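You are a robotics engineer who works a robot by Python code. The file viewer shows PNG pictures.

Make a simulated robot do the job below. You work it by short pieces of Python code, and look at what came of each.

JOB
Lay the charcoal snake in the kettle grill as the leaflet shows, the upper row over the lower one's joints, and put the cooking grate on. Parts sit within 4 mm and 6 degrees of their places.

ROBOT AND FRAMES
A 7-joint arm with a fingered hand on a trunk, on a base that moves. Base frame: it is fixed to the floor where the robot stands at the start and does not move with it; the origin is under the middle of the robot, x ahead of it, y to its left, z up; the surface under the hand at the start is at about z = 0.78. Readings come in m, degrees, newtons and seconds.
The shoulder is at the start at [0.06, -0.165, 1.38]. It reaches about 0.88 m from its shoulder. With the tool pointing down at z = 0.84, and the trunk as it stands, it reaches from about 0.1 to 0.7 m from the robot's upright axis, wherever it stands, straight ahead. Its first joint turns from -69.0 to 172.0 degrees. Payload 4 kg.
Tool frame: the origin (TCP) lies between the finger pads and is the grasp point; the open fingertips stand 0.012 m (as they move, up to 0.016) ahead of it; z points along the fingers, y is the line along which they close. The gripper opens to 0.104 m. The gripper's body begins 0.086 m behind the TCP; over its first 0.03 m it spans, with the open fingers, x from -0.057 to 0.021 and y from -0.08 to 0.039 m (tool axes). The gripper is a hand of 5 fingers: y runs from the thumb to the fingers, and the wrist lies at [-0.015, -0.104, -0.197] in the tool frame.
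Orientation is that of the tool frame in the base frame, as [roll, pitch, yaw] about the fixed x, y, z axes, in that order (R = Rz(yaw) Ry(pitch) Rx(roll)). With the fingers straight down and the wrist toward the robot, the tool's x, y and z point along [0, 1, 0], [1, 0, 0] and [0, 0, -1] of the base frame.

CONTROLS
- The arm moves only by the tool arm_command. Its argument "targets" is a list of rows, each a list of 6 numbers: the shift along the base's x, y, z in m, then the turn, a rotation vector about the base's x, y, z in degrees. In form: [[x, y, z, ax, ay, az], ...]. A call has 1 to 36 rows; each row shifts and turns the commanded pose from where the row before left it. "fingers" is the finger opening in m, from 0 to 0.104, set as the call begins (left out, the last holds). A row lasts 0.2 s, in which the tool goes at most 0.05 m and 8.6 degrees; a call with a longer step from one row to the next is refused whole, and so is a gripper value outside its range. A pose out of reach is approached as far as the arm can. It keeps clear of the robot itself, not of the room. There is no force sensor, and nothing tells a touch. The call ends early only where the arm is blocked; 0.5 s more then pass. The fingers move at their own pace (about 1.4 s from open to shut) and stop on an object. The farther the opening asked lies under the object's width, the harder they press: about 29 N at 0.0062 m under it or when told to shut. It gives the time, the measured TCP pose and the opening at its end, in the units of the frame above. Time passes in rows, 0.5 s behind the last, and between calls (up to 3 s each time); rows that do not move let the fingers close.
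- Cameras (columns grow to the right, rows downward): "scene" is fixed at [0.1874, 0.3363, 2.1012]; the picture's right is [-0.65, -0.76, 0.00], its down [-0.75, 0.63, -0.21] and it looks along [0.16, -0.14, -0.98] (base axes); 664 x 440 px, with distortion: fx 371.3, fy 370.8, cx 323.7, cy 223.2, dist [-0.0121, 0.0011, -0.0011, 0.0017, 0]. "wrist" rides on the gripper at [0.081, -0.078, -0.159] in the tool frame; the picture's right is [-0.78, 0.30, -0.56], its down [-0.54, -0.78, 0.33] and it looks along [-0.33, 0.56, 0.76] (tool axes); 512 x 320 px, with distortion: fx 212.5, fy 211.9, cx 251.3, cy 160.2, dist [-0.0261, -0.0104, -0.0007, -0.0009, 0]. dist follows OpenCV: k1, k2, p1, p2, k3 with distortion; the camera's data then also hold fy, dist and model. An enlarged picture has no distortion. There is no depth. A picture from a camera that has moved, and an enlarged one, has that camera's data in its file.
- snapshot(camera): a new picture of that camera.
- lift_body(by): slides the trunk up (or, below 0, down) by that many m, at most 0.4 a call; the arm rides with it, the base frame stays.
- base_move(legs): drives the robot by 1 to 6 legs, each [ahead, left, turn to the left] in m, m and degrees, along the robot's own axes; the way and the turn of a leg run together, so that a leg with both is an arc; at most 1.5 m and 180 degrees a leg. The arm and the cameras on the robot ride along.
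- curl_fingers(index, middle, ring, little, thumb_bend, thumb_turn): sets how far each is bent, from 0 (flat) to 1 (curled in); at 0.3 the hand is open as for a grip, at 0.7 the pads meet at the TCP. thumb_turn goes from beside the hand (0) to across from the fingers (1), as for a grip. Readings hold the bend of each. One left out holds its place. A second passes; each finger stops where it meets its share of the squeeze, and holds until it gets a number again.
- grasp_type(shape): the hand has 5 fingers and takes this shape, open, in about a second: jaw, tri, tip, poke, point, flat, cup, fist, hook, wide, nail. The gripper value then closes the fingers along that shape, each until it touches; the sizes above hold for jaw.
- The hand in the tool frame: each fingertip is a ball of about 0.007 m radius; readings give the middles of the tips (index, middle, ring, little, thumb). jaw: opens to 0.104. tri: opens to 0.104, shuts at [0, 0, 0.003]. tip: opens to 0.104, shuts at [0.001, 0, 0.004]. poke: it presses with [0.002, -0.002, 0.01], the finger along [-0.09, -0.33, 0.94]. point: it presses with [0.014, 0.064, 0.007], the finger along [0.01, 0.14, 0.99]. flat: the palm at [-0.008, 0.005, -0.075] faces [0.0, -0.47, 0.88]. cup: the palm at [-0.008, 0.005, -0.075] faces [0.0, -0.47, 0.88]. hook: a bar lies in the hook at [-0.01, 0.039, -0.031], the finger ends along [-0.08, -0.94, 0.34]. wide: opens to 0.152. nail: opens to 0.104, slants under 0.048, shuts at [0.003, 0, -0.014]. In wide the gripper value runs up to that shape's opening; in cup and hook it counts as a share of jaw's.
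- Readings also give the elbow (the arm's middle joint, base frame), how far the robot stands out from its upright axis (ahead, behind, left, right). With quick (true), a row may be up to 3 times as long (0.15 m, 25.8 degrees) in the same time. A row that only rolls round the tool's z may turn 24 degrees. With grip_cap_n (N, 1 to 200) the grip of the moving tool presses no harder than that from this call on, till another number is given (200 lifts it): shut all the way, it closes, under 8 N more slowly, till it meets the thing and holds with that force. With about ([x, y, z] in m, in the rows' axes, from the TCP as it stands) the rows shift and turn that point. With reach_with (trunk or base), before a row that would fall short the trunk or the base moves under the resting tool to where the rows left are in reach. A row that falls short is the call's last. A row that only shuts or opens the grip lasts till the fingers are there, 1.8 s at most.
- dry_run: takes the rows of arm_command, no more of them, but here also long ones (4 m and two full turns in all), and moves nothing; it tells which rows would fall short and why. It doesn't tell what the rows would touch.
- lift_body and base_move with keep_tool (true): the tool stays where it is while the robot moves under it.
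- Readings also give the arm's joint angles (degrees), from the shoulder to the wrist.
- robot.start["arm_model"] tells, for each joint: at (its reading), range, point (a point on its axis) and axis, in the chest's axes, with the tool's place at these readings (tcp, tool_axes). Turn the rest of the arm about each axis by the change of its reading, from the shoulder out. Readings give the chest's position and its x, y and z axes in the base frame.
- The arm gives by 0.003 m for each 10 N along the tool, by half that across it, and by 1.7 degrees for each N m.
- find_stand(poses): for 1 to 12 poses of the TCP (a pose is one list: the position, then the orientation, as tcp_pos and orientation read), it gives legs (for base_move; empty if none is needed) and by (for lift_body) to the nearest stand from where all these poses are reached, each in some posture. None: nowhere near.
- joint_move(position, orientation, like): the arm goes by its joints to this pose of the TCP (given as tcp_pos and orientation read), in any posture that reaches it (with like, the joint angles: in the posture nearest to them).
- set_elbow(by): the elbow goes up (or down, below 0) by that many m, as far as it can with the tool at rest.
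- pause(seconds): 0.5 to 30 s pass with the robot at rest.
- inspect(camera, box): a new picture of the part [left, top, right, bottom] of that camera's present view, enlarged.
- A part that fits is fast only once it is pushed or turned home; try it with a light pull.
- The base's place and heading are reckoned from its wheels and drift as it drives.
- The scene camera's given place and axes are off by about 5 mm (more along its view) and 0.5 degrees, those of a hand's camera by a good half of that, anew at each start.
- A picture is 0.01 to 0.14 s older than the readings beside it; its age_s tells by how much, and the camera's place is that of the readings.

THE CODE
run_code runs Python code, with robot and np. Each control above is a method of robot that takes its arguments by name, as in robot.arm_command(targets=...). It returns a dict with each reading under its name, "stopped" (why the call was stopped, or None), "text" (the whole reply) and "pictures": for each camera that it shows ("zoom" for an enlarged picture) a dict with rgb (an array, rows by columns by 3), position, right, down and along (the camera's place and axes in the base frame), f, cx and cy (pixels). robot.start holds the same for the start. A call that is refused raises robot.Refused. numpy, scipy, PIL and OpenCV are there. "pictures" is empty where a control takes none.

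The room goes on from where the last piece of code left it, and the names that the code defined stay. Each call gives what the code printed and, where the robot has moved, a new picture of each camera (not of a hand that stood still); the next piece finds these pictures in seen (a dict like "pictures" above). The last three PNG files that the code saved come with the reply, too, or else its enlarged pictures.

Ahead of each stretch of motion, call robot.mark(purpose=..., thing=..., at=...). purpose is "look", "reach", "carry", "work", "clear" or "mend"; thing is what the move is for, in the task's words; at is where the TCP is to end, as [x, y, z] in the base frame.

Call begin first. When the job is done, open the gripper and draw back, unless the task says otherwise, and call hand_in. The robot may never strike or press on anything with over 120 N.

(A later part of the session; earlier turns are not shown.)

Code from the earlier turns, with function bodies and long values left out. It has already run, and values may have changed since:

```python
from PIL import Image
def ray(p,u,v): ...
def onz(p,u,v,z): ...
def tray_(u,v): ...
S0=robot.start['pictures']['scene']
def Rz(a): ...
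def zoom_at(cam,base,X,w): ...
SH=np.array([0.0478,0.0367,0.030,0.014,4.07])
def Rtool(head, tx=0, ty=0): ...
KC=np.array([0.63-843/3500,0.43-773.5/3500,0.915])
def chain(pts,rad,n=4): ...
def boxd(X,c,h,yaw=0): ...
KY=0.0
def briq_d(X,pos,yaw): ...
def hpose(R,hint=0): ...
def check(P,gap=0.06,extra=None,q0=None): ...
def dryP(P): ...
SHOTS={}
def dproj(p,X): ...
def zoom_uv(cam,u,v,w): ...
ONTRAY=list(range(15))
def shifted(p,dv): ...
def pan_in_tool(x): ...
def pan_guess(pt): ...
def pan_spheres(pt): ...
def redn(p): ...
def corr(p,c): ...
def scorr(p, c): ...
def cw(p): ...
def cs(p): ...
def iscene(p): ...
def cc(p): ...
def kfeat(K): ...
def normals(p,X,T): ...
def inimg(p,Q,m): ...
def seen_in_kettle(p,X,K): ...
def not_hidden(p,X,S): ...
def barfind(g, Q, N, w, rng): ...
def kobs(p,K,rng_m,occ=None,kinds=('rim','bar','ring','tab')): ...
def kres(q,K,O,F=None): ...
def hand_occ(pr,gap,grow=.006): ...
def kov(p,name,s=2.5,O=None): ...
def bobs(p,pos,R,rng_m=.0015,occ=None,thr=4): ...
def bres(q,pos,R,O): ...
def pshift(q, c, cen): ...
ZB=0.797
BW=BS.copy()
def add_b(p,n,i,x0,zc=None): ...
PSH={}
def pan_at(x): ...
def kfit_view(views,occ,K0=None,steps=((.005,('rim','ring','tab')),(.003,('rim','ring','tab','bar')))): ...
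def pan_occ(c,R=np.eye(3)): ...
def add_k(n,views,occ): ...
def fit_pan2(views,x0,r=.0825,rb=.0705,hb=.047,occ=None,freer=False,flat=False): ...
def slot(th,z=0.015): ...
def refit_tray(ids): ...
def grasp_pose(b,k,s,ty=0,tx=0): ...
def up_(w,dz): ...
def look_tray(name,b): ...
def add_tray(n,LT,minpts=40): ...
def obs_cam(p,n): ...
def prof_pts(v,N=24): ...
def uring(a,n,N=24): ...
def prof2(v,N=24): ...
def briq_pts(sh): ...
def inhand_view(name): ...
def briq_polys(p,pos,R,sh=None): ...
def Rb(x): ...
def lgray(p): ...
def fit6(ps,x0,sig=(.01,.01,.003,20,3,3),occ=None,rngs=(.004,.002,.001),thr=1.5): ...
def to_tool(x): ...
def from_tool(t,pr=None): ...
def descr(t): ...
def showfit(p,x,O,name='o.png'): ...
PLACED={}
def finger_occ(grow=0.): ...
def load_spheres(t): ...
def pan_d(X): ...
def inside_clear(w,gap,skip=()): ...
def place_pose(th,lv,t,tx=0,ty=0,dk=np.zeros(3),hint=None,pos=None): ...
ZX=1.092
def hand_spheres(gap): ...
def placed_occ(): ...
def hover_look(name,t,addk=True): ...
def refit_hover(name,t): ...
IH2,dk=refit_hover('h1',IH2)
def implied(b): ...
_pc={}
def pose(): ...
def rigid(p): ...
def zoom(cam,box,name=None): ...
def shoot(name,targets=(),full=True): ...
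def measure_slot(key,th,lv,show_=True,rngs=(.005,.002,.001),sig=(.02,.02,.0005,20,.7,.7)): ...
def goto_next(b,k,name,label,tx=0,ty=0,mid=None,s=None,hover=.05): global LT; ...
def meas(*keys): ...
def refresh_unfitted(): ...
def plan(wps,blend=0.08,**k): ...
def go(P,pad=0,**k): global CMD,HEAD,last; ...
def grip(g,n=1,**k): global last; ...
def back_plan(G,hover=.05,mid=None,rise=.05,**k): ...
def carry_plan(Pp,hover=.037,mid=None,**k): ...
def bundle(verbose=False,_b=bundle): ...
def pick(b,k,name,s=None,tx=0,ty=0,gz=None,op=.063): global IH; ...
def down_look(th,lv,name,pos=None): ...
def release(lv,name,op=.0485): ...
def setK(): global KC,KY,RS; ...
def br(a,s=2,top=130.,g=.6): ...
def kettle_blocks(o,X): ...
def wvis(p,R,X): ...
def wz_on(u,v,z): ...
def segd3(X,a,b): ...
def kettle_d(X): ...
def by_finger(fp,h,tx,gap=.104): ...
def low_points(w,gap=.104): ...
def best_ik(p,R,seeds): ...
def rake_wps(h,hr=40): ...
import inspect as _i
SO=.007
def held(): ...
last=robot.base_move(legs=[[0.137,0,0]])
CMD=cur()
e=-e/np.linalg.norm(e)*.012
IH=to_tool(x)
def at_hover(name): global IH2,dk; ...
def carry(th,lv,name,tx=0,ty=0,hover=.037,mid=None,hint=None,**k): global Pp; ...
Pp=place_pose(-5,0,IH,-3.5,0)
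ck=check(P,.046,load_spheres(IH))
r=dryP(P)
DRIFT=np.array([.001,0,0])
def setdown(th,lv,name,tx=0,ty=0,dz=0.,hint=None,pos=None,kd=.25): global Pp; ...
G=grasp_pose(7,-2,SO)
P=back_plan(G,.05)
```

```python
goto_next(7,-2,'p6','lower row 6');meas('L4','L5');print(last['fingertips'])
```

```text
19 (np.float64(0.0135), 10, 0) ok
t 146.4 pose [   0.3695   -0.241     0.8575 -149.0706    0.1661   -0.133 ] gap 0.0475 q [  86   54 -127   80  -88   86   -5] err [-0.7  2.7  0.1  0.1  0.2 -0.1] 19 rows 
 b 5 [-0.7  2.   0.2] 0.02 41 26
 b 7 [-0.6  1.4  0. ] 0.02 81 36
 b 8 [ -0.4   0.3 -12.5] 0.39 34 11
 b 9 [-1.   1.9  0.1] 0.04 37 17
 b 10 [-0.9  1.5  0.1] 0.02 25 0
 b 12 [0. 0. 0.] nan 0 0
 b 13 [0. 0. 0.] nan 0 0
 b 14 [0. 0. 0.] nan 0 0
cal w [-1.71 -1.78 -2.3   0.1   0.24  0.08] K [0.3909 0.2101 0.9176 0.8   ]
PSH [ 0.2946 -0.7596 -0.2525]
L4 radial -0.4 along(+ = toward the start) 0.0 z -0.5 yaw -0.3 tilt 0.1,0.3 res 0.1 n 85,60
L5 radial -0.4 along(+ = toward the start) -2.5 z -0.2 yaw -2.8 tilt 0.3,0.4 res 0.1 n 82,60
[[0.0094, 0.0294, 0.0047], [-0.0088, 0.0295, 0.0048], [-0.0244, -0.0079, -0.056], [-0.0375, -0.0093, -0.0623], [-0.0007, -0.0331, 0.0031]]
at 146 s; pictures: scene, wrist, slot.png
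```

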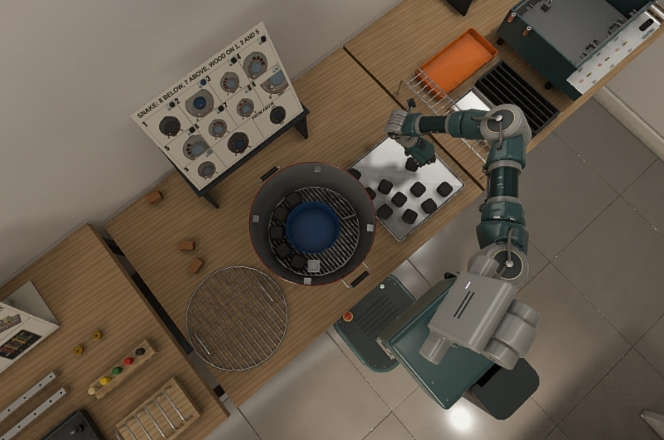

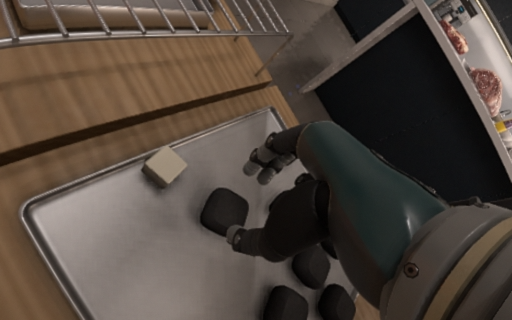

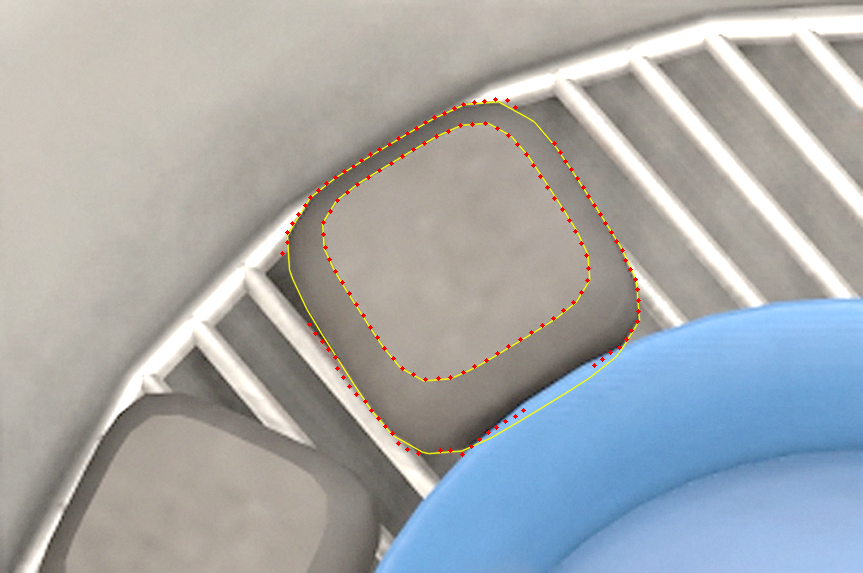

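```python
GZ=.007;SO=.007
if pick(7,-2,'p6'):
    print(carry(-35,0,'L6'),last['fingertips'])
```

```text
(np.float64(0.151), 58, 1) ok
t 147.6 pose [   0.37     -0.2406    0.8061 -149.0463    0.0771   -0.2098] gap 0.0614 q [  78   50 -127   72  -88   81   -6] err [-0.2  2.5 -1.   0.1  0.1 -0.2] 4 rows 
t 148.9 gap 0.0433 err [-0.6  1.7 -0.3  0.1  0.1 -0.1] tips [0.0091, 0.0295, 0.0039] [-0.0094, 0.0282, 0.0038] [-0.0006, -0.0293, 0.0034] 
in tool mm [-5.4  1.2  6. ] yaw -0.3 tilt [-1.2  0.1] 0.04 61
18 (np.float64(0.0175), 15, 17) ok {'pan': np.float64(8.2), 'kettle': np.float64(13.6), 'L5': np.float64(-3.5)}
t 152.9 pose [   0.4933    0.1412    0.9765 -124.6955    0.1034    0.1293] gap 0.0432 q [  94    2 -123   61  -70  100   -2] err [ 2.4 -0.   0.7 -0.1  0.1  0.1] 18 rows 
was in tool mm [-5.4  1.2  6. ] yaw -0.3 tilt [-1.2  0.1]
now in tool mm [-4.9  0.7  6.2] yaw -0.1 tilt [-2.9  0.3] 0.04 61
kettle offset mm [ 0.3 -0.6  0.2] 0.08 75
cal w [-1.65 -1.72 -2.19  0.1   0.24  0.08] K [0.3909 0.21   0.9175 0.8   ]
in tool mm [-5.   0.8  6.3] yaw -0.0 tilt [-2.9  0.3] 0.03 kettle [ 0.2 -0.5  0.1] 0.07 75
PSH [-0.2225  0.41   -0.1509]
True [[0.0091, 0.0295, 0.0039], [-0.008, 0.0294, 0.0039], [-0.0257, -0.0041, -0.0656], [-0.0369, -0.0063, -0.0702], [-0.0006, -0.0293, 0.0034]]
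at 153 s; pictures: scene, wrist, o.png
```

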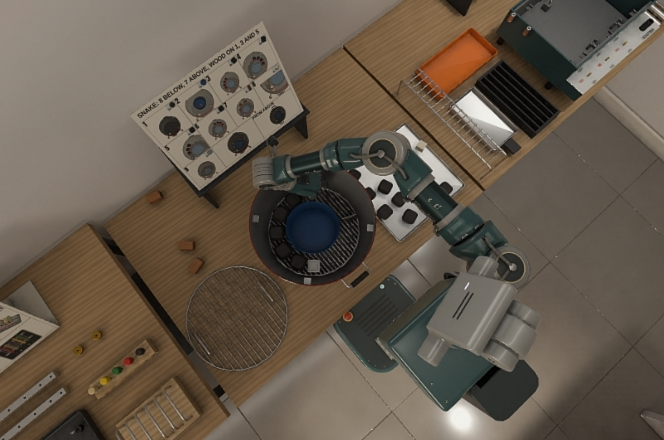

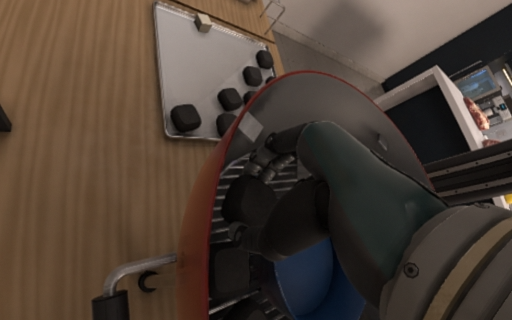

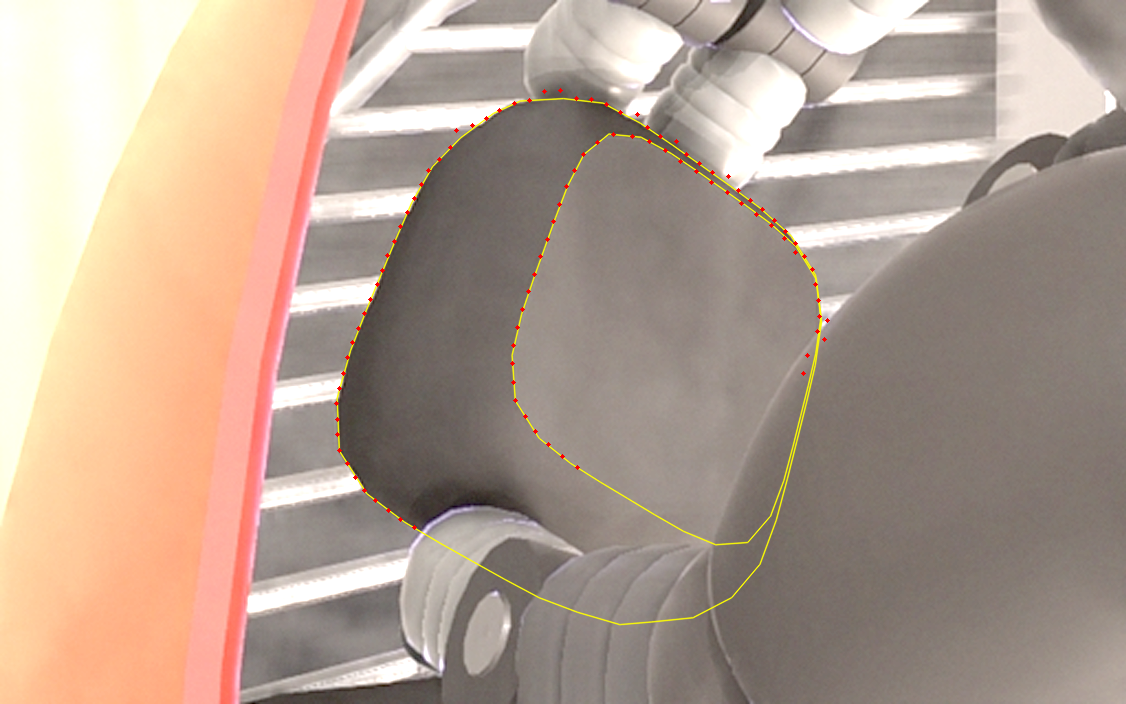

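```python
def slot_off(th,lv,rad=0,along=0): return slot(th,.01515+.0303*lv)+Rz(th+KY)@[rad*1e-3,along*1e-3,0]
DRIFT=np.array([0.,0,0])
setdown(-35,0,'L6',pos=slot_off(-35,0,0,-.8),dz=.0003);print(last['fingertips'])
```

```text
delta [ -1.1  -1.  -36.4  -0.3   0.    0. ] {'pan': np.float64(8.8), 'kettle': np.float64(14.2), 'L5': np.float64(-1.7)}
t 154.1 pose [   0.4908    0.1411    0.94   -124.7135    0.0046    0.0314] gap 0.0438 q [  90    1 -124   59  -72   98   -2] err [1.  0.9 0.8 0.1 0.  0. ] 4 rows 
by readings: radial, along, z [0.4 0.5 1.1]  by kettle in view [0.3 0.6 1.7] 0.16 105
[[0.0091, 0.0295, 0.0039], [-0.0088, 0.029, 0.0033], [-0.0257, -0.0041, -0.0656], [-0.0369, -0.0063, -0.0702], [-0.0006, -0.0293, 0.0034]]
at 154 s; pictures: scene, wrist, o.png
```

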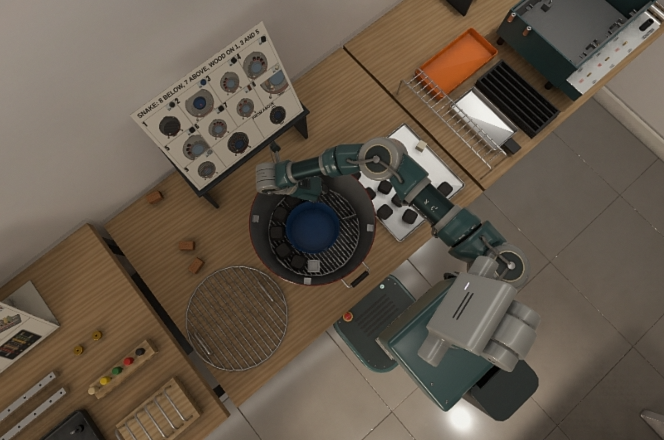

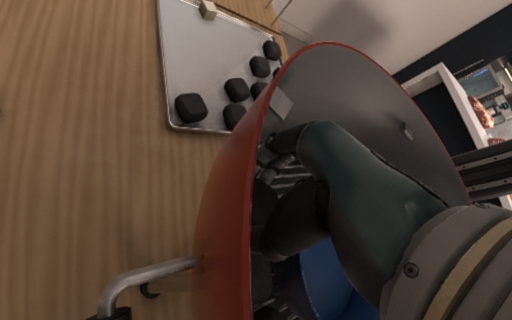

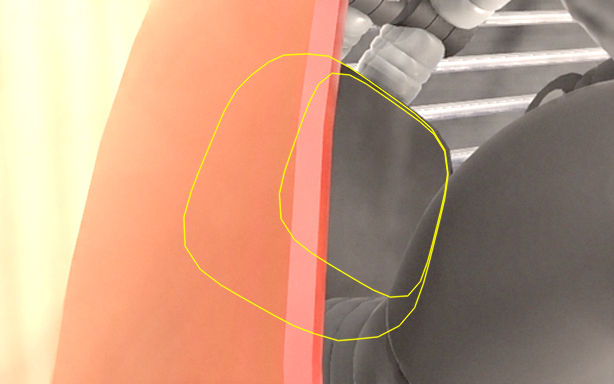

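```python
release(0,'L6',.0485)
PLACED['L6']=np.r_[slot(-35,.01515),-35+KY,0,0]
goto_next(12,-2,'p7','lower row 7');meas('L4','L5','L6');print(last['fingertips'])
```

```text
t 154.9 gap 0.0481 err [0.8 0.6 0.8 0.  0.  0. ] tips [0.0088, 0.0302, 0.0043] [-0.0093, 0.0309, 0.0032] [0.0, -0.0314, 0.0026] 
17 (np.float64(0.014), 10, 0) ok
t 158.4 pose [   0.2296   -0.1019    0.8565 -160.8028   -0.0389    0.0142] gap 0.048 q [  83   57 -128  113  -89   80   36] err [-0.6  0.1 -0.5  0.3 -0.   0. ] 17 rows 
 b 5 [ 1.1 -0.7  0.2] 0.03 35 10
 b 8 [ 0.8 -0.8  0.2] 0.04 59 20
 b 9 [ 0.9 -0.9  0.2] 0.03 100 48
 b 10 [ 1.1 -1.1  0.3] 0.04 100 57
 b 12 [ 0.6 -1.   0.2] 0.01 81 35
 b 13 [ 1.2 -1.1  0.2] 0.07 93 49
 b 14 [ 1.3 -1.2  0.1] 0.06 84 55
cal w [-1.47 -1.79 -2.17  0.1   0.24  0.07] K [0.3909 0.2099 0.9176 0.8001]
PSH [-0.5955  0.7023 -0.0268]
L4 radial -0.4 along(+ = toward the start) 0.0 z -0.5 yaw -0.2 tilt 0.1,0.4 res 0.1 n 84,60
L5 radial 0.0 along(+ = toward the start) -0.9 z -0.3 yaw -1.2 tilt 0.3,0.3 res 0.1 n 87,60
L6 radial 1.3 along(+ = toward the start) -0.4 z -0.3 yaw -0.0 tilt 0.0,0.1 res 0.09 n 89,60
[[0.0088, 0.0302, 0.0043], [-0.0092, 0.0306, 0.0037], [-0.0255, -0.0074, -0.0557], [-0.0369, -0.008, -0.062], [0.0, -0.0314, 0.0026]]
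at 158 s; pictures: scene, wrist, slot.png
```

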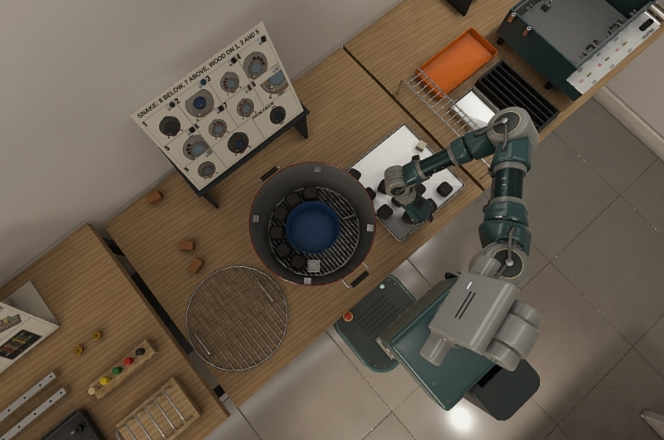

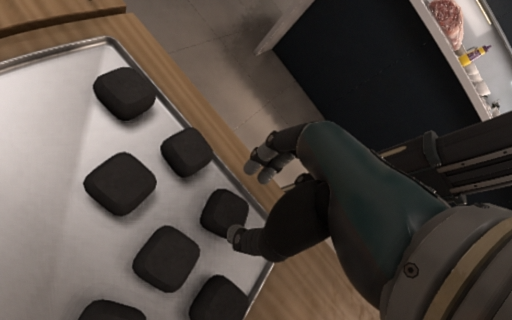

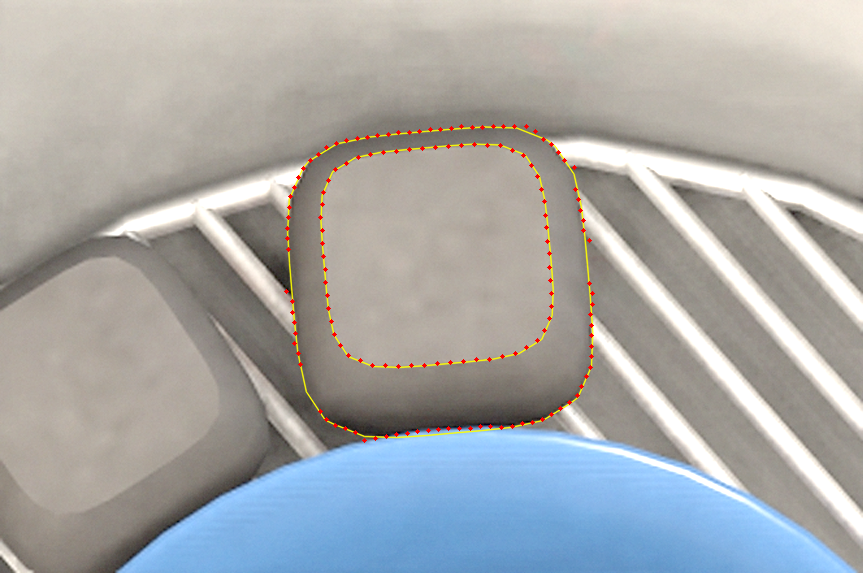

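```python
def tray_clear(G,op,b):
    S=hand_spheres(op);X=S[:,:3]@Rtool(*G[3:]).T+G[:3];o={}
    for i in ONTRAY:
        d=(briq_d(X,np.r_[BW[i,:2],ZB],BW[i,2])-S[:,3]).min()
        if d<.008: o[i]=round(d*1e3,1)
    return o
G=grasp_pose(12,-2,SO);print(tray_clear(G,.063,12),tray_clear(G,.06,12))
if min(tray_clear(G,.06,12).values())>.5 and pick(12,-2,'p7',op=.06):
    print(carry(-65,0,'L7'),last['fingertips'])
```

```text
{9: np.float64(0.9), 12: np.float64(7.5)} {9: np.float64(1.8), 12: np.float64(6.0)}
(np.float64(0.0314), 58, 1) ok
t 159.7 pose [   0.2293   -0.101     0.8081 -160.8332   -0.1023   -0.0084] gap 0.0579 q [  73   53 -125  104  -92   76   34] err [-1.1  1.4  1.   0.2 -0.1 -0. ] 4 rows 
t 161.0 gap 0.0437 err [-0.9  1.3  0.8  0.2 -0.  -0. ] tips [0.0076, 0.0286, 0.004] [-0.0089, 0.0288, 0.0041] [0.0007, -0.0291, 0.0029] 
in tool mm [-5.6  1.3  6.9] yaw -0.5 tilt [0.9 0.2] 0.03 61
16 (np.float64(0.0212), 6, 15) ok {'pan': np.float64(9.0), 'kettle': np.float64(13.7), 'L6': np.float64(-1.0)}
t 164.4 pose [   0.444     0.1012    0.9778 -154.4424   -0.2945    0.0176] gap 0.0427 q [  92   15 -117   72  -63   99   26] err [ 0.7  1.1  1.2 -0.1 -0.3  0. ] 16 rows 
was in tool mm [-5.6  1.3  6.9] yaw -0.5 tilt [0.9 0.2]
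now in tool mm [-5.1  1.1  7.1] yaw 0.1 tilt [0.2 0.4] 0.03 61
kettle offset mm [-0.3 -0.2 -0.3] 0.23 81
cal w [-1.46 -1.78 -2.16  0.1   0.24  0.07] K [0.3909 0.2099 0.9176 0.8001]
in tool mm [-5.1  1.1  7.2] yaw 0.1 tilt [0.2 0.4] 0.03 kettle [-0.3 -0.2 -0.3] 0.2 81
PSH [0.0921 0.0832 0.1469]
True [[0.0093, 0.0291, 0.0044], [-0.0082, 0.0284, 0.0037], [-0.0248, -0.0035, -0.0658], [-0.0367, -0.0061, -0.0697], [0.0007, -0.0291, 0.0029]]
at 164 s; pictures: scene, wrist, o.png
```

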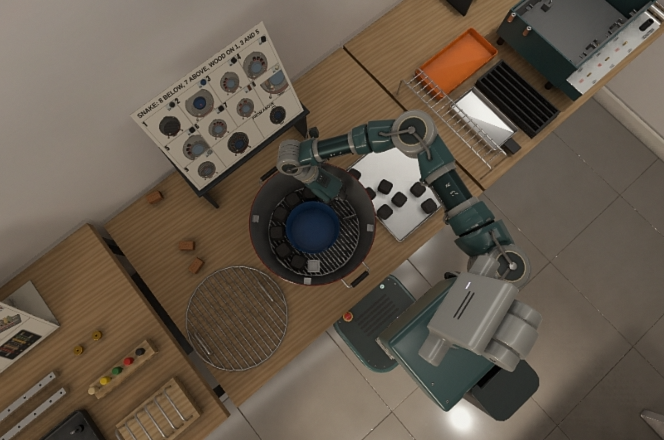

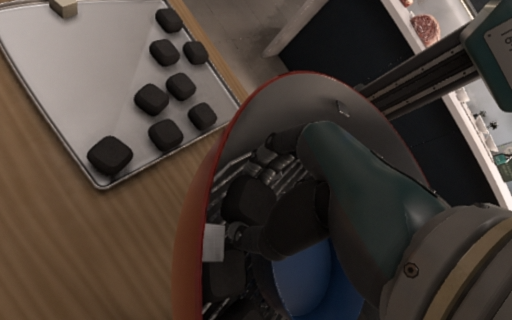

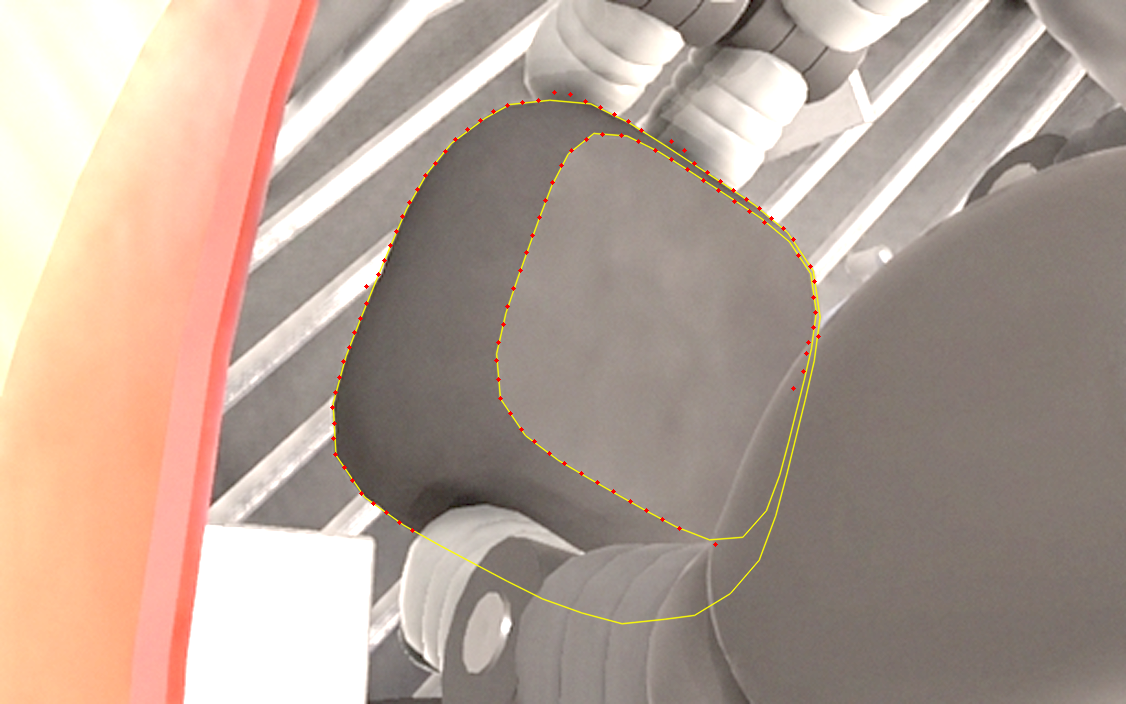

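```python
setdown(-65,0,'L7',pos=slot_off(-65,0,-.4,-.3),dz=-.0003);print(last['fingertips'])
```

```text
delta [ -1.    0.4 -37.1  -0.6   0.    0. ] {'pan': np.float64(8.9), 'kettle': np.float64(14.7), 'L6': np.float64(-0.2)}
t 165.6 pose [   0.4424    0.1005    0.9414 -154.9572   -0.263    -0.017 ] gap 0.0427 q [  88   14 -118   70  -64   97   25] err [ 0.1  0.   1.9 -0.  -0.3 -0. ] 4 rows 
by readings: radial, along, z [ 0.  -0.7  1.5]  by kettle in view [ 0.1 -0.3  1.2] 0.18 112
[[0.0093, 0.0291, 0.0044], [-0.0082, 0.0284, 0.0037], [-0.0248, -0.0035, -0.0658], [-0.0367, -0.0061, -0.0697], [0.0007, -0.0291, 0.0029]]
at 166 s; pictures: scene, wrist, o.png
```

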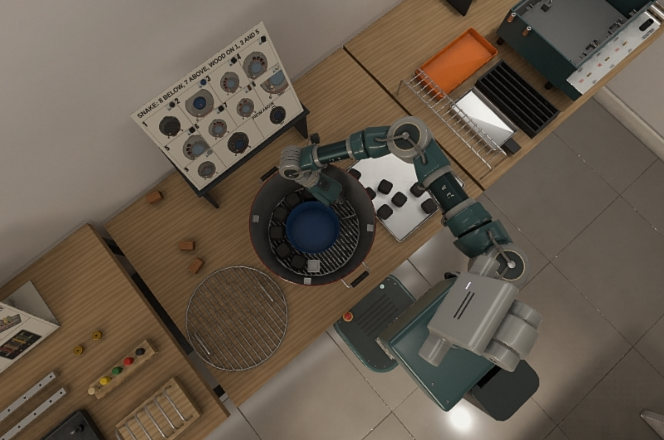

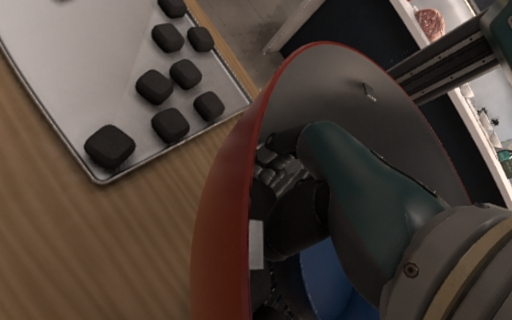

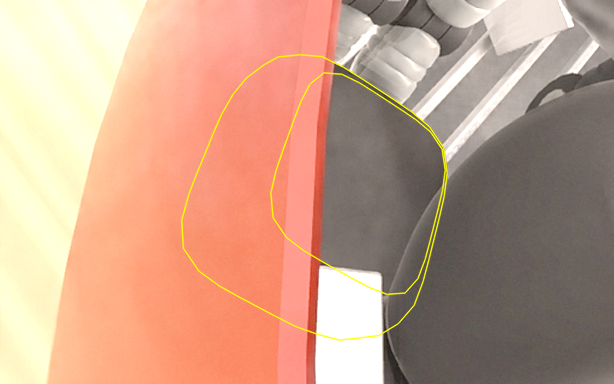

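```python
release(0,'L7',.0485)
PLACED['L7']=np.r_[slot(-65,.01515),-65+KY,0,0]
ES=KC+Rz(-111)@[.123,0,.01]
zs=zoom_at('scene',S0,ES,50);Image.fromarray(br(zs['rgb'],1.3,160.,.7)).save('a.png')
base=rigid(dict(_pc['b']));u,v=dproj(base,ES)[0];print(u,v)
zw=zoom_uv('wrist',u,v,110);Image.fromarray(br(zw['rgb'],1.6,120.,.7)).save('b.png')
print(zs['rgb'].shape,zw['rgb'].shape,list(SHOTS))
```

```text
t 167.5 gap 0.0482 err [-1.  -0.1  0.2  0.  -0.2 -0. ] tips [0.0091, 0.0308, 0.0034] [-0.0081, 0.0326, 0.0043] [-0.0011, -0.0324, 0.0028] 
286.61704226871916 152.54434503838044
(441, 664, 3) (320, 512, 3) ['s1', 's2', 's3', 's4', 's5', 's6', 's7', 's8', 's9', 'p1', 'g1', 'h1', 'd1', 'r1', 'p2', 'p2g', 'hL2', 'dL2', 'rL2', 'p3', 'p3g', 'hL3', 'dL3', 'rL3', 'p4', 'p4g', 'hL4', 'dL4', 'p5', 'p5g', 'hL5', 'dL5', 'f1', 'f2', 'f3', 'rk1', 'rk2', 'FBg', 'FBu', 'FBv', 'q5', 'hL5b', 'dL5b', 'p6', 'p6g', 'hL6', 'dL6', 'p7', 'p7g', 'hL7', 'dL7']
at 167 s; pictures: scene, wrist, a.png, b.png
```

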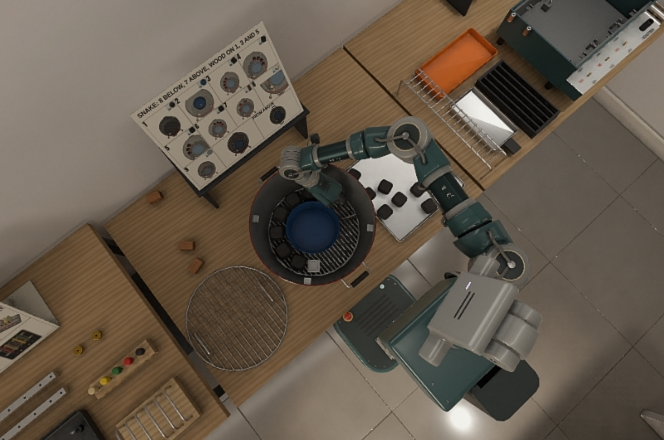

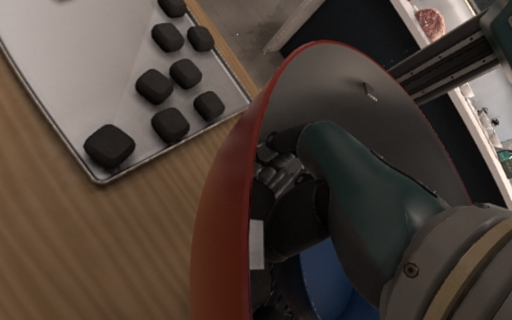

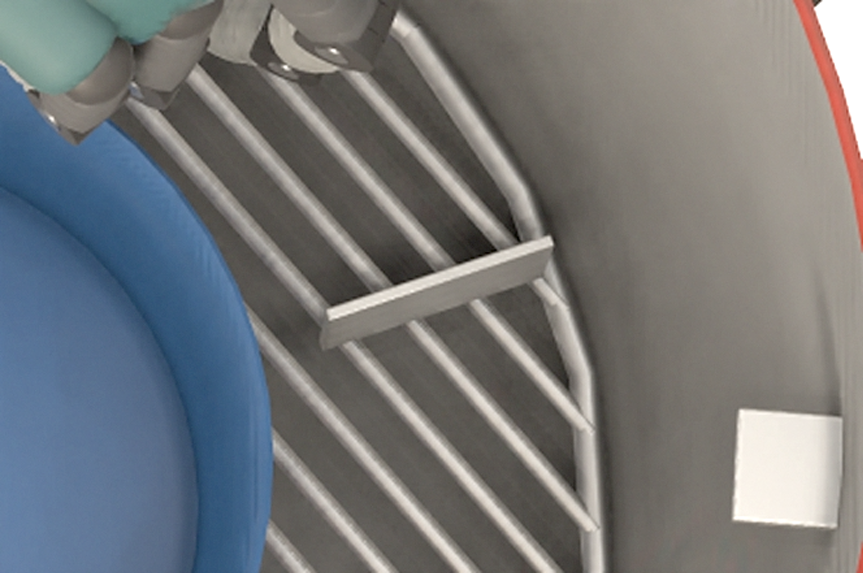

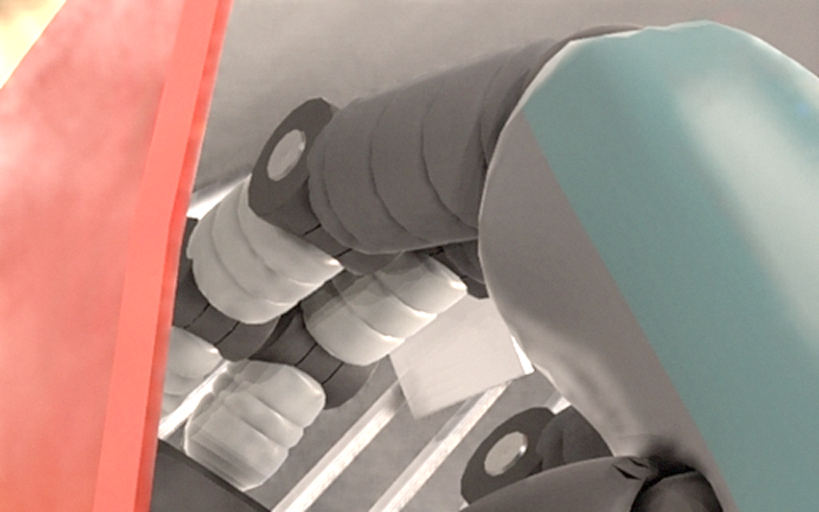

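```python
qs,qw=cc(zs),cc(zw);f1=lambda u,v,s:((u+.5)/s-.5,(v+.5)/s-.5)
def lsq(rays):
    A=sum(np.eye(3)-np.outer(d,d) for o,d in rays);b=sum((np.eye(3)-np.outer(d,d))@o for o,d in rays);X=np.linalg.solve(A,b)
    return X,[round(np.linalg.norm(np.cross(X-o,d))*1e3,2) for o,d in rays]
def R_(q,u,v,s): d=ray(q,*f1(u,v,s));return q['position'],d/np.linalg.norm(d)
def pol(X): Y=X-KC;return np.round([np.hypot(*Y[:2])*1e3,np.degrees(np.arctan2(Y[1],Y[0]))-KY,Y[2]*1e3],1),np.round(Rz(-95+KY).T@Y*1e3,1)
X,e=lsq([R_(qs,327,309,1.3),R_(qw,528,374,1.6)]);print('top inner near',pol(X),e);zt=X[2]
print('bottom inner near',pol(onz(qw,*f1(415,420,1.6),KC[2])))
for n,(u,v) in dict(tin=(327,309),tif=(328,321),ton=(550,236),tof=(553,246)).items(): print(n,pol(onz(qs,*f1(u,v,1.3),zt)))
for n,(u,v) in dict(bif=(323,350),bof=(547,275)).items(): print(n,pol(onz(qs,*f1(u,v,1.3),KC[2])))
print(SH)
```

```text
top inner near (array([  98.7, -111.1,   26.2]), array([ 94.8, -27.3,  26.2])) [np.float64(0.23), np.float64(0.23)]
bottom inner near (array([  99. , -111.3,    0. ]), array([ 95.1, -27.7,   0. ]))
tin (array([  98.4, -111.1,   26.2]), array([ 94.6, -27.2,  26.2]))
tif (array([  97.9, -112.4,   26.2]), array([ 93.4, -29.2,  26.2]))
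ton (array([ 142.9, -111.3,   26.2]), array([137.2, -40.1,  26.2]))
tof (array([ 142.8, -112.1,   26.2]), array([136.5, -42. ,  26.2]))
bif (array([  98.3, -112.3,    0. ]), array([ 93.8, -29.2,   0. ]))
bof (array([ 144., -112.,    0.]), array([137.7, -42.1,   0. ]))
[0.0478 0.0367 0.03   0.014  4.07  ]
at 167 s; pictures: none, as the robot has not moved
```

```python
goto_next(0,-2,'p8','lower row 8',s=.008);meas('L6','L7');print(last['fingertips'],last['bend'])
base=rigid(dict(_pc['b']));p0,R0=pose();u,v=dproj(base,p0+R0@[.009,.036,-.018])[0];zf=zoom_uv('wrist',u,v,110);Image.fromarray(br(zf['rgb'],2,150.,.7)).save('b.png');PF=pose()
```

```text
15 (np.float64(0.0146), 10, 0) ok
t 170.8 pose [   0.4736   -0.05      0.8581 -161.804    -0.0825    0.0873] gap 0.0482 q [  79   23 -122   53  -69   92    8] err [-1.1  0.1  1.   0.2 -0.1  0.1] 15 rows 
 b 0 [-1.3  0.3  0.2] 0.03 65 25
 b 4 [ 4.8  0.3 -2.9] 0.16 34 4
 b 5 [-1.8 -0.   0.1] 0.06 77 55
 b 8 [-2.   0.1  0.4] 0.03 24 5
 b 9 [-1.9 -0.2 -0. ] 0.07 100 37
 b 10 [-1.8 -0.4  0.2] 0.04 74 46
 b 13 [-1.8 -0.3  0.4] 0.11 82 33
 b 14 [-1.8 -0.4  0.5] 0.09 87 33
cal w [-1.46 -1.64 -2.21  0.1   0.23  0.07] K [0.3908 0.2099 0.9175 0.8001]
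PSH [ 0.8621 -0.0041 -0.5267]
L6 radial 1.2 along(+ = toward the start) -0.3 z -0.3 yaw -0.0 tilt 0.0,0.1 res 0.1 n 84,60
L7 radial -0.3 along(+ = toward the start) -0.5 z -0.4 yaw -0.2 tilt 0.4,0.3 res 0.08 n 89,60
[[0.0091, 0.0308, 0.0034], [-0.0081, 0.0326, 0.0043], [-0.0257, -0.0067, -0.0552], [-0.036, -0.0079, -0.0617], [-0.0011, -0.0324, 0.0028]] [0.51, 0.51, 0.95, 0.96, 0.52, 1.0]
at 171 s; pictures: scene, wrist, slot.png, b.png
```

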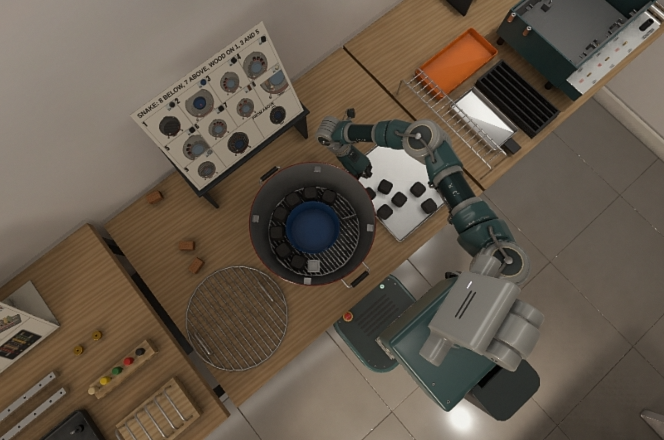

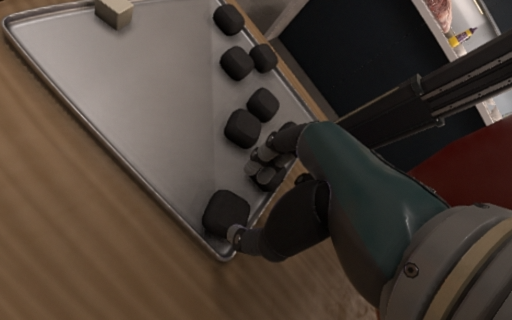

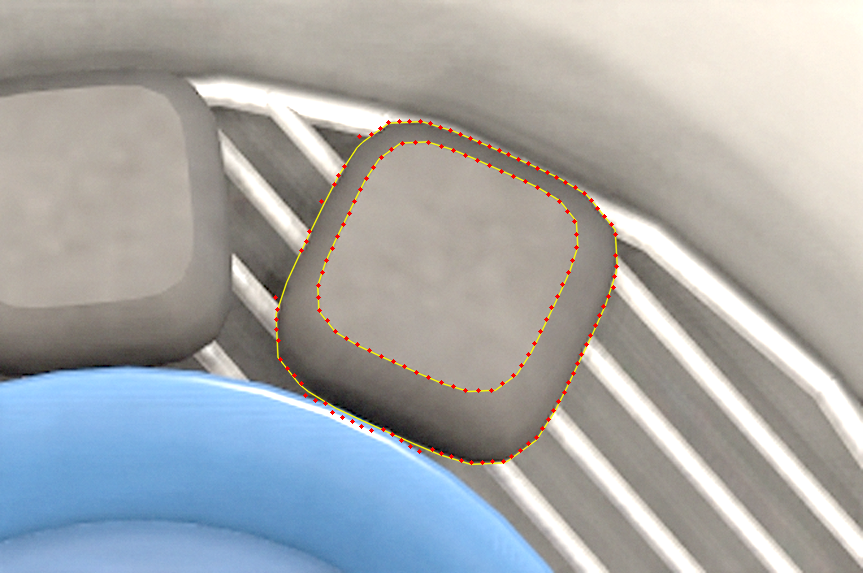

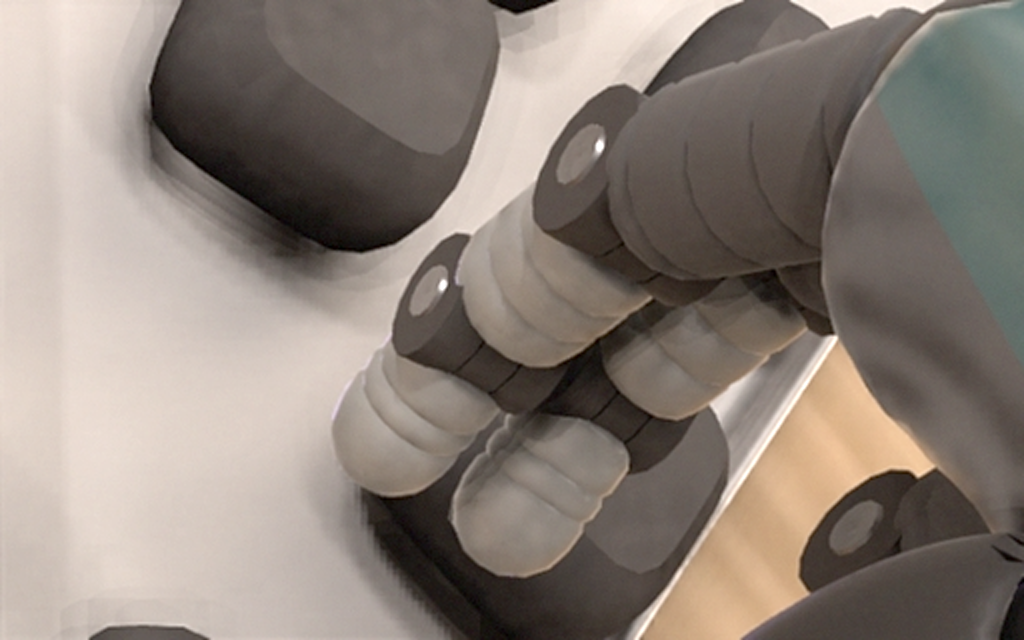

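```python
q=cc(zf);p0,R0=PF
for n,(u,v),xx in (('DIP',(428,290),.016),('PIP',(581,153),.017),('tip',(394,432),.0088)):
    o,d=R_(q,u,v,2);o=R0.T@(o-p0);d=R0.T@d;print(n,np.round((o+d*(xx-o[0])/d[0])*1e3,1))
zt1=zoom_at('wrist',base,np.r_[BW[0,:2]+[.02,.01],ZB],150);Image.fromarray(br(zt1['rgb'],2,150.,.7)).save('b.png')
G=grasp_pose(0,-2,.008);S=hand_spheres(.06);X=S[:,:3]@Rtool(*G[3:]).T+G[:3];print(np.round(X[0],4),np.round(X[7:16],4))
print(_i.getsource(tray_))
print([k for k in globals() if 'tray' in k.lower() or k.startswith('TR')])
```

```text
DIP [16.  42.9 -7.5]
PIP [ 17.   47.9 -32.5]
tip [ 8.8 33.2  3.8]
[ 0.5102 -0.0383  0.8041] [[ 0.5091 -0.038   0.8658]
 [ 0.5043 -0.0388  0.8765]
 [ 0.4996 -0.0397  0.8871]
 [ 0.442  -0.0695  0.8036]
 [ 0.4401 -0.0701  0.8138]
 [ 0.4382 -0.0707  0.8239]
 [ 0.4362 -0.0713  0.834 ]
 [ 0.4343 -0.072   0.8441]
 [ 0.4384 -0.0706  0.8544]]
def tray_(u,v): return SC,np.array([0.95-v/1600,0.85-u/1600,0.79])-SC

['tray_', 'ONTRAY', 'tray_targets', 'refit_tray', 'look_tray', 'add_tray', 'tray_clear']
at 171 s; pictures: b.png
```

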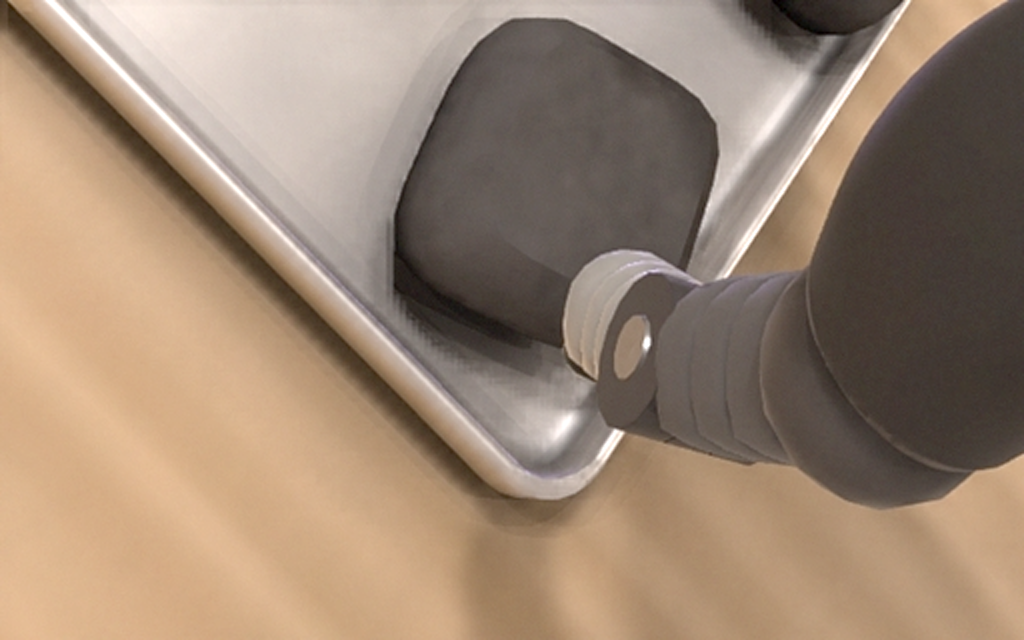

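```python
t2=SHOTS['hL7']['tiles'][1];Image.fromarray(br(t2['rgb'],2,150.,.7)).save('a.png')
for n in ['g1','h1','p2g','hL2','p3g','hL3','p4g','hL4','p5g','FBg','hL5b','p6g','hL6','p7g','hL7']:
    d=SHOTS[n]
    if 'h' not in d['z']: print(n,list(d['z']));continue
    p0,R0=d['pose'];S=hand_spheres(.043)[:10].copy();S[:,:3]=S[:,:3]@R0.T+p0
    hd=hpose(R0,0)[0];x0=np.r_[p0+R0@[-.006,0,.009],hd,0,0]
    x,m,OO=fit6([d['z']['h']],x0,sig=(.005,.005,.005,10,5,5),occ=S);print(n,descr((R0.T@(x[:3]-p0),R0.T@Rb(x))),m)
```

```text
g1 in tool mm [-4.   0.6  7.5] yaw -0.9 tilt [-0.  -0.3] 0.03
h1 in tool mm [-2.5  1.6  7.4] yaw -1.3 tilt [ 0.9 -0.7] 0.03
p2g in tool mm [-4.7 -0.5  9. ] yaw -0.2 tilt [-0.3 -0.5] 0.03
hL2 in tool mm [-4.  -1.1 10.2] yaw -1.1 tilt [-2.1 -0.8] 0.03
p3g in tool mm [-7.2 -1.6  6.7] yaw -1.9 tilt [-1.3  0.4] 0.04
hL3 in tool mm [-7.6 -1.5  7. ] yaw -0.1 tilt [-1.8  0.3] 0.04
p4g in tool mm [-6.3  0.1  9.5] yaw -0.3 tilt [-0.3  0.5] 0.03
hL4 in tool mm [-6.  -0.4 10.9] yaw -0.1 tilt [-0.2 -0.4] 0.04
p5g in tool mm [-6.5  0.1  9.8] yaw -0.1 tilt [-0.3  0.1] 0.03
FBg in tool mm [-8.  -1.4  7.9] yaw -3.5 tilt [-3.  11.9] 0.31
hL5b in tool mm [-9.1  0.5 12.3] yaw 2.7 tilt [-1.7  2.4] 0.21
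p6g in tool mm [-5.7  1.2  6. ] yaw -0.3 tilt [-1.4  0.1] 0.04
hL6 in tool mm [-5.1  0.8  6.3] yaw 0.0 tilt [-2.9  0.3] 0.04
p7g in tool mm [-5.5  1.   6.6] yaw -0.5 tilt [1.  0.3] 0.03
hL7 in tool mm [-5.2  0.9  7.2] yaw 0.1 tilt [0.2 0.4] 0.03
at 171 s; pictures: a.png
```

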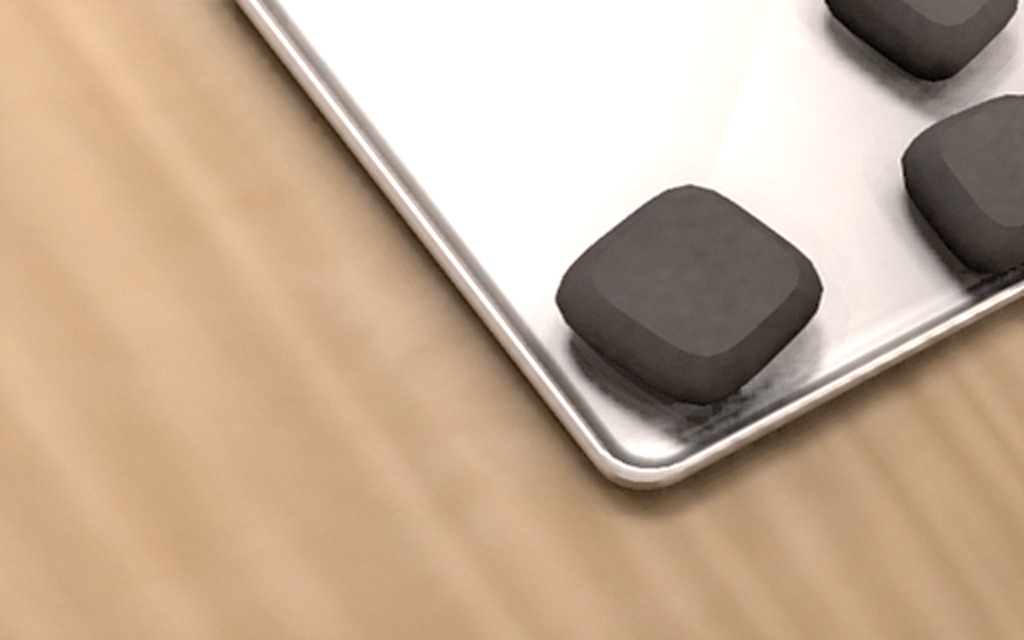

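```python
q1,q2=cc(zt1),cc(t2)
print(lsq([R_(q1,545,487,2),R_(q2,640,477,2)]))
def plane(q,a,b,s):
    o,d1=R_(q,*a,s);_,d2=R_(q,*b,s);n=np.cross(d1,d2);return o,n/np.linalg.norm(n)
o2,n2=plane(q2,(255,0),(590,440),2)
for uv in ((42,0),(480,455)):
    o,d=R_(q1,*uv,2);print(o+d*((o2-o)@n2)/(d@n2))
for z in (.79,.795,.8): print(z,[np.round(onz(q1,*f1(*uv,2),z)[:2],4) for uv in ((42,0),(480,455),(612,440))],[np.round(onz(q2,*f1(*uv,2),z)[:2],4) for uv in ((255,0),(590,440),(700,457),(1020,295))])
def fing(tips,R=None):
    # finer model of the three finger ends from the tips' middles (tool frame)
    S=[]
    for t in tips[:2]:
        t=np.array(t);S+=chain([t,t+[0,.0095,-.0113],t+[0,.0145,-.036]],[.007,.0075,.0095],5)
    t=np.array(tips[2]);S+=chain([t,t+[0,-.0085,-.0256]],[.0075,.0098],6)
    return np.array(S)
def stop_d(X):
    a=Rz(-95+KY)@np.array([.0948,-.0273,0]);b=Rz(-95+KY)@np.array([.1372,-.0401,0]);d=(b-a)/np.linalg.norm(b-a);n=np.array([d[1],-d[0],0])
    return boxd(X-KC,(a+b)/2+n*.001+[0,0,.0131],np.array([.0222,.001,.0131]),np.degrees(np.arctan2(d[1],d[0])))
def l8_eval(t,tips,along,dz,tx,ty=0,rad=0,op=0.):
    w=place_pose(-95,0,t,tx,ty,pos=slot_off(-95,0,rad,along)+[0,0,dz*1e-3]);R=Rtool(*w[3:])
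    tp=np.array(tips,float).copy();tp[:2,1]+=op;tp[2,1]-=op
    S=fing(tp);X=S[:,:3]@R.T+w[:3];L=load_spheres(t)[:,:3]@R.T+w[:3];x=PLACED['L7']
    return w,dict(stop=round((stop_d(X)-S[:,3]).min()*1e3,1),L7=round((briq_d(X,x[:3],x[3])-S[:,3]).min()*1e3,1),bL7=round(briq_d(L,x[:3],x[3]).min()*1e3,1),bstop=round(stop_d(L).min()*1e3,1),low=round((L[:,2].min()-KC[2])*1e3,1))
tips=[[.009,.027,.0038],[-.0088,.029,.0038],[0,-.0295,.003]]
for txp,txq in ((0,0),(0,-8),(-4,-4),(-4,-8),(-6,-6),(-6,-10),(-8,-8)):
    for so in (.0075,):
        R0=Rtool(0,txp);t=(np.array([-so,0,.007]),R0.T@Rz(2))
        for al in (0,1.5):
            for dz in np.arange(0,16,.5):
                w,e=l8_eval(t,tips,al,dz,txq,op=.002)
                if e['stop']>=0: break
            print(txp,txq,so,al,'dz',dz,e,'closed',l8_eval(t,tips,al,dz,txq)[1]['L7'])
```

```text
(array([ 0.5053, -0.0093,  0.7916]), [np.float64(0.04), np.float64(0.04)])
[ 0.5091 -0.1205  0.7944]
[ 0.5089 -0.0215  0.7912]
0.79 [array([ 0.5078, -0.1208]), array([ 0.5086, -0.021 ]), array([ 0.4915, -0.0034])] [array([ 0.5084, -0.1543]), array([ 0.5088, -0.0234]), array([ 0.4921, -0.007 ]), array([ 0.3962, -0.0049])]
0.795 [array([ 0.5092, -0.1204]), array([ 0.51  , -0.0229]), array([ 0.4933, -0.0056])] [array([ 0.5091, -0.1512]), array([ 0.5094, -0.0222]), array([ 0.4929, -0.006 ]), array([ 0.3984, -0.004 ])]
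0.8 [array([ 0.5107, -0.1201]), array([ 0.5115, -0.0247]), array([ 0.4951, -0.0079])] [array([ 0.5097, -0.1482]), array([ 0.51 , -0.021]), array([ 0.4938, -0.0051]), array([ 0.4006, -0.0031])]
0 0 0.0075 0 dz 15.0 {'stop': np.float64(0.3), 'L7': np.float64(8.5), 'bL7': np.float64(11.2), 'bstop': np.float64(6.2), 'low': np.float64(15.0)} closed 9.9
0 0 0.0075 1.5 dz 14.5 {'stop': np.float64(0.2), 'L7': np.float64(7.1), 'bL7': np.float64(9.7), 'bstop': np.float64(7.6), 'low': np.float64(14.5)} closed 8.5
0 -8 0.0075 0 dz 10.5 {'stop': np.float64(0.2), 'L7': np.float64(4.0), 'bL7': np.float64(10.6), 'bstop': np.float64(5.9), 'low': np.float64(8.1)} closed 5.7
0 -8 0.0075 1.5 dz 10.0 {'stop': np.float64(0.3), 'L7': np.float64(2.6), 'bL7': np.float64(9.0), 'bstop': np.float64(7.4), 'low': np.float64(7.6)} closed 4.3
-4 -4 0.0075 0 dz 12.5 {'stop': np.float64(-0.0), 'L7': np.float64(6.1), 'bL7': np.float64(10.9), 'bstop': np.float64(6.1), 'low': np.float64(12.5)} closed 7.7
-4 -4 0.0075 1.5 dz 12.0 {'stop': np.float64(-0.0), 'L7': np.float64(4.7), 'bL7': np.float64(9.4), 'bstop': np.float64(7.5), 'low': np.float64(12.0)} closed 6.3
-4 -8 0.0075 0 dz 10.5 {'stop': np.float64(0.2), 'L7': np.float64(4.0), 'bL7': np.float64(10.5), 'bstop': np.float64(5.9), 'low': np.float64(9.3)} closed 5.7
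-4 -8 0.0075 1.5 dz 10.0 {'stop': np.float64(0.3), 'L7': np.float64(2.6), 'bL7': np.float64(9.0), 'bstop': np.float64(7.4), 'low': np.float64(8.8)} closed 4.3
-6 -6 0.0075 0 dz 11.5 {'stop': np.float64(0.1), 'L7': np.float64(5.1), 'bL7': np.float64(10.8), 'bstop': np.float64(6.1), 'low': np.float64(11.5)} closed 6.7
-6 -6 0.0075 1.5 dz 11.0 {'stop': np.float64(0.1), 'L7': np.float64(3.8), 'bL7': np.float64(9.3), 'bstop': np.float64(7.5), 'low': np.float64(11.0)} closed 5.3
-6 -10 0.0075 0 dz 9.5 {'stop': np.float64(0.4), 'L7': np.float64(2.8), 'bL7': np.float64(10.3), 'bstop': np.float64(5.9), 'low': np.float64(8.3)} closed 4.4
-6 -10 0.0075 1.5 dz 8.5 {'stop': np.float64(0.1), 'L7': np.float64(1.3), 'bL7': np.float64(8.6), 'bstop': np.float64(7.4), 'low': np.float64(7.3)} closed 2.8
-8 -8 0.0075 0 dz 10.5 {'stop': np.float64(0.2), 'L7': np.float64(4.0), 'bL7': np.float64(10.6), 'bstop': np.float64(6.1), 'low': np.float64(10.5)} closed 5.7
-8 -8 0.0075 1.5 dz 10.0 {'stop': np.float64(0.3), 'L7': np.float64(2.6), 'bL7': np.float64(9.0), 'bstop': np.float64(7.5), 'low': np.float64(10.0)} closed 4.3
at 171 s; pictures: none, as the robot has not moved
```

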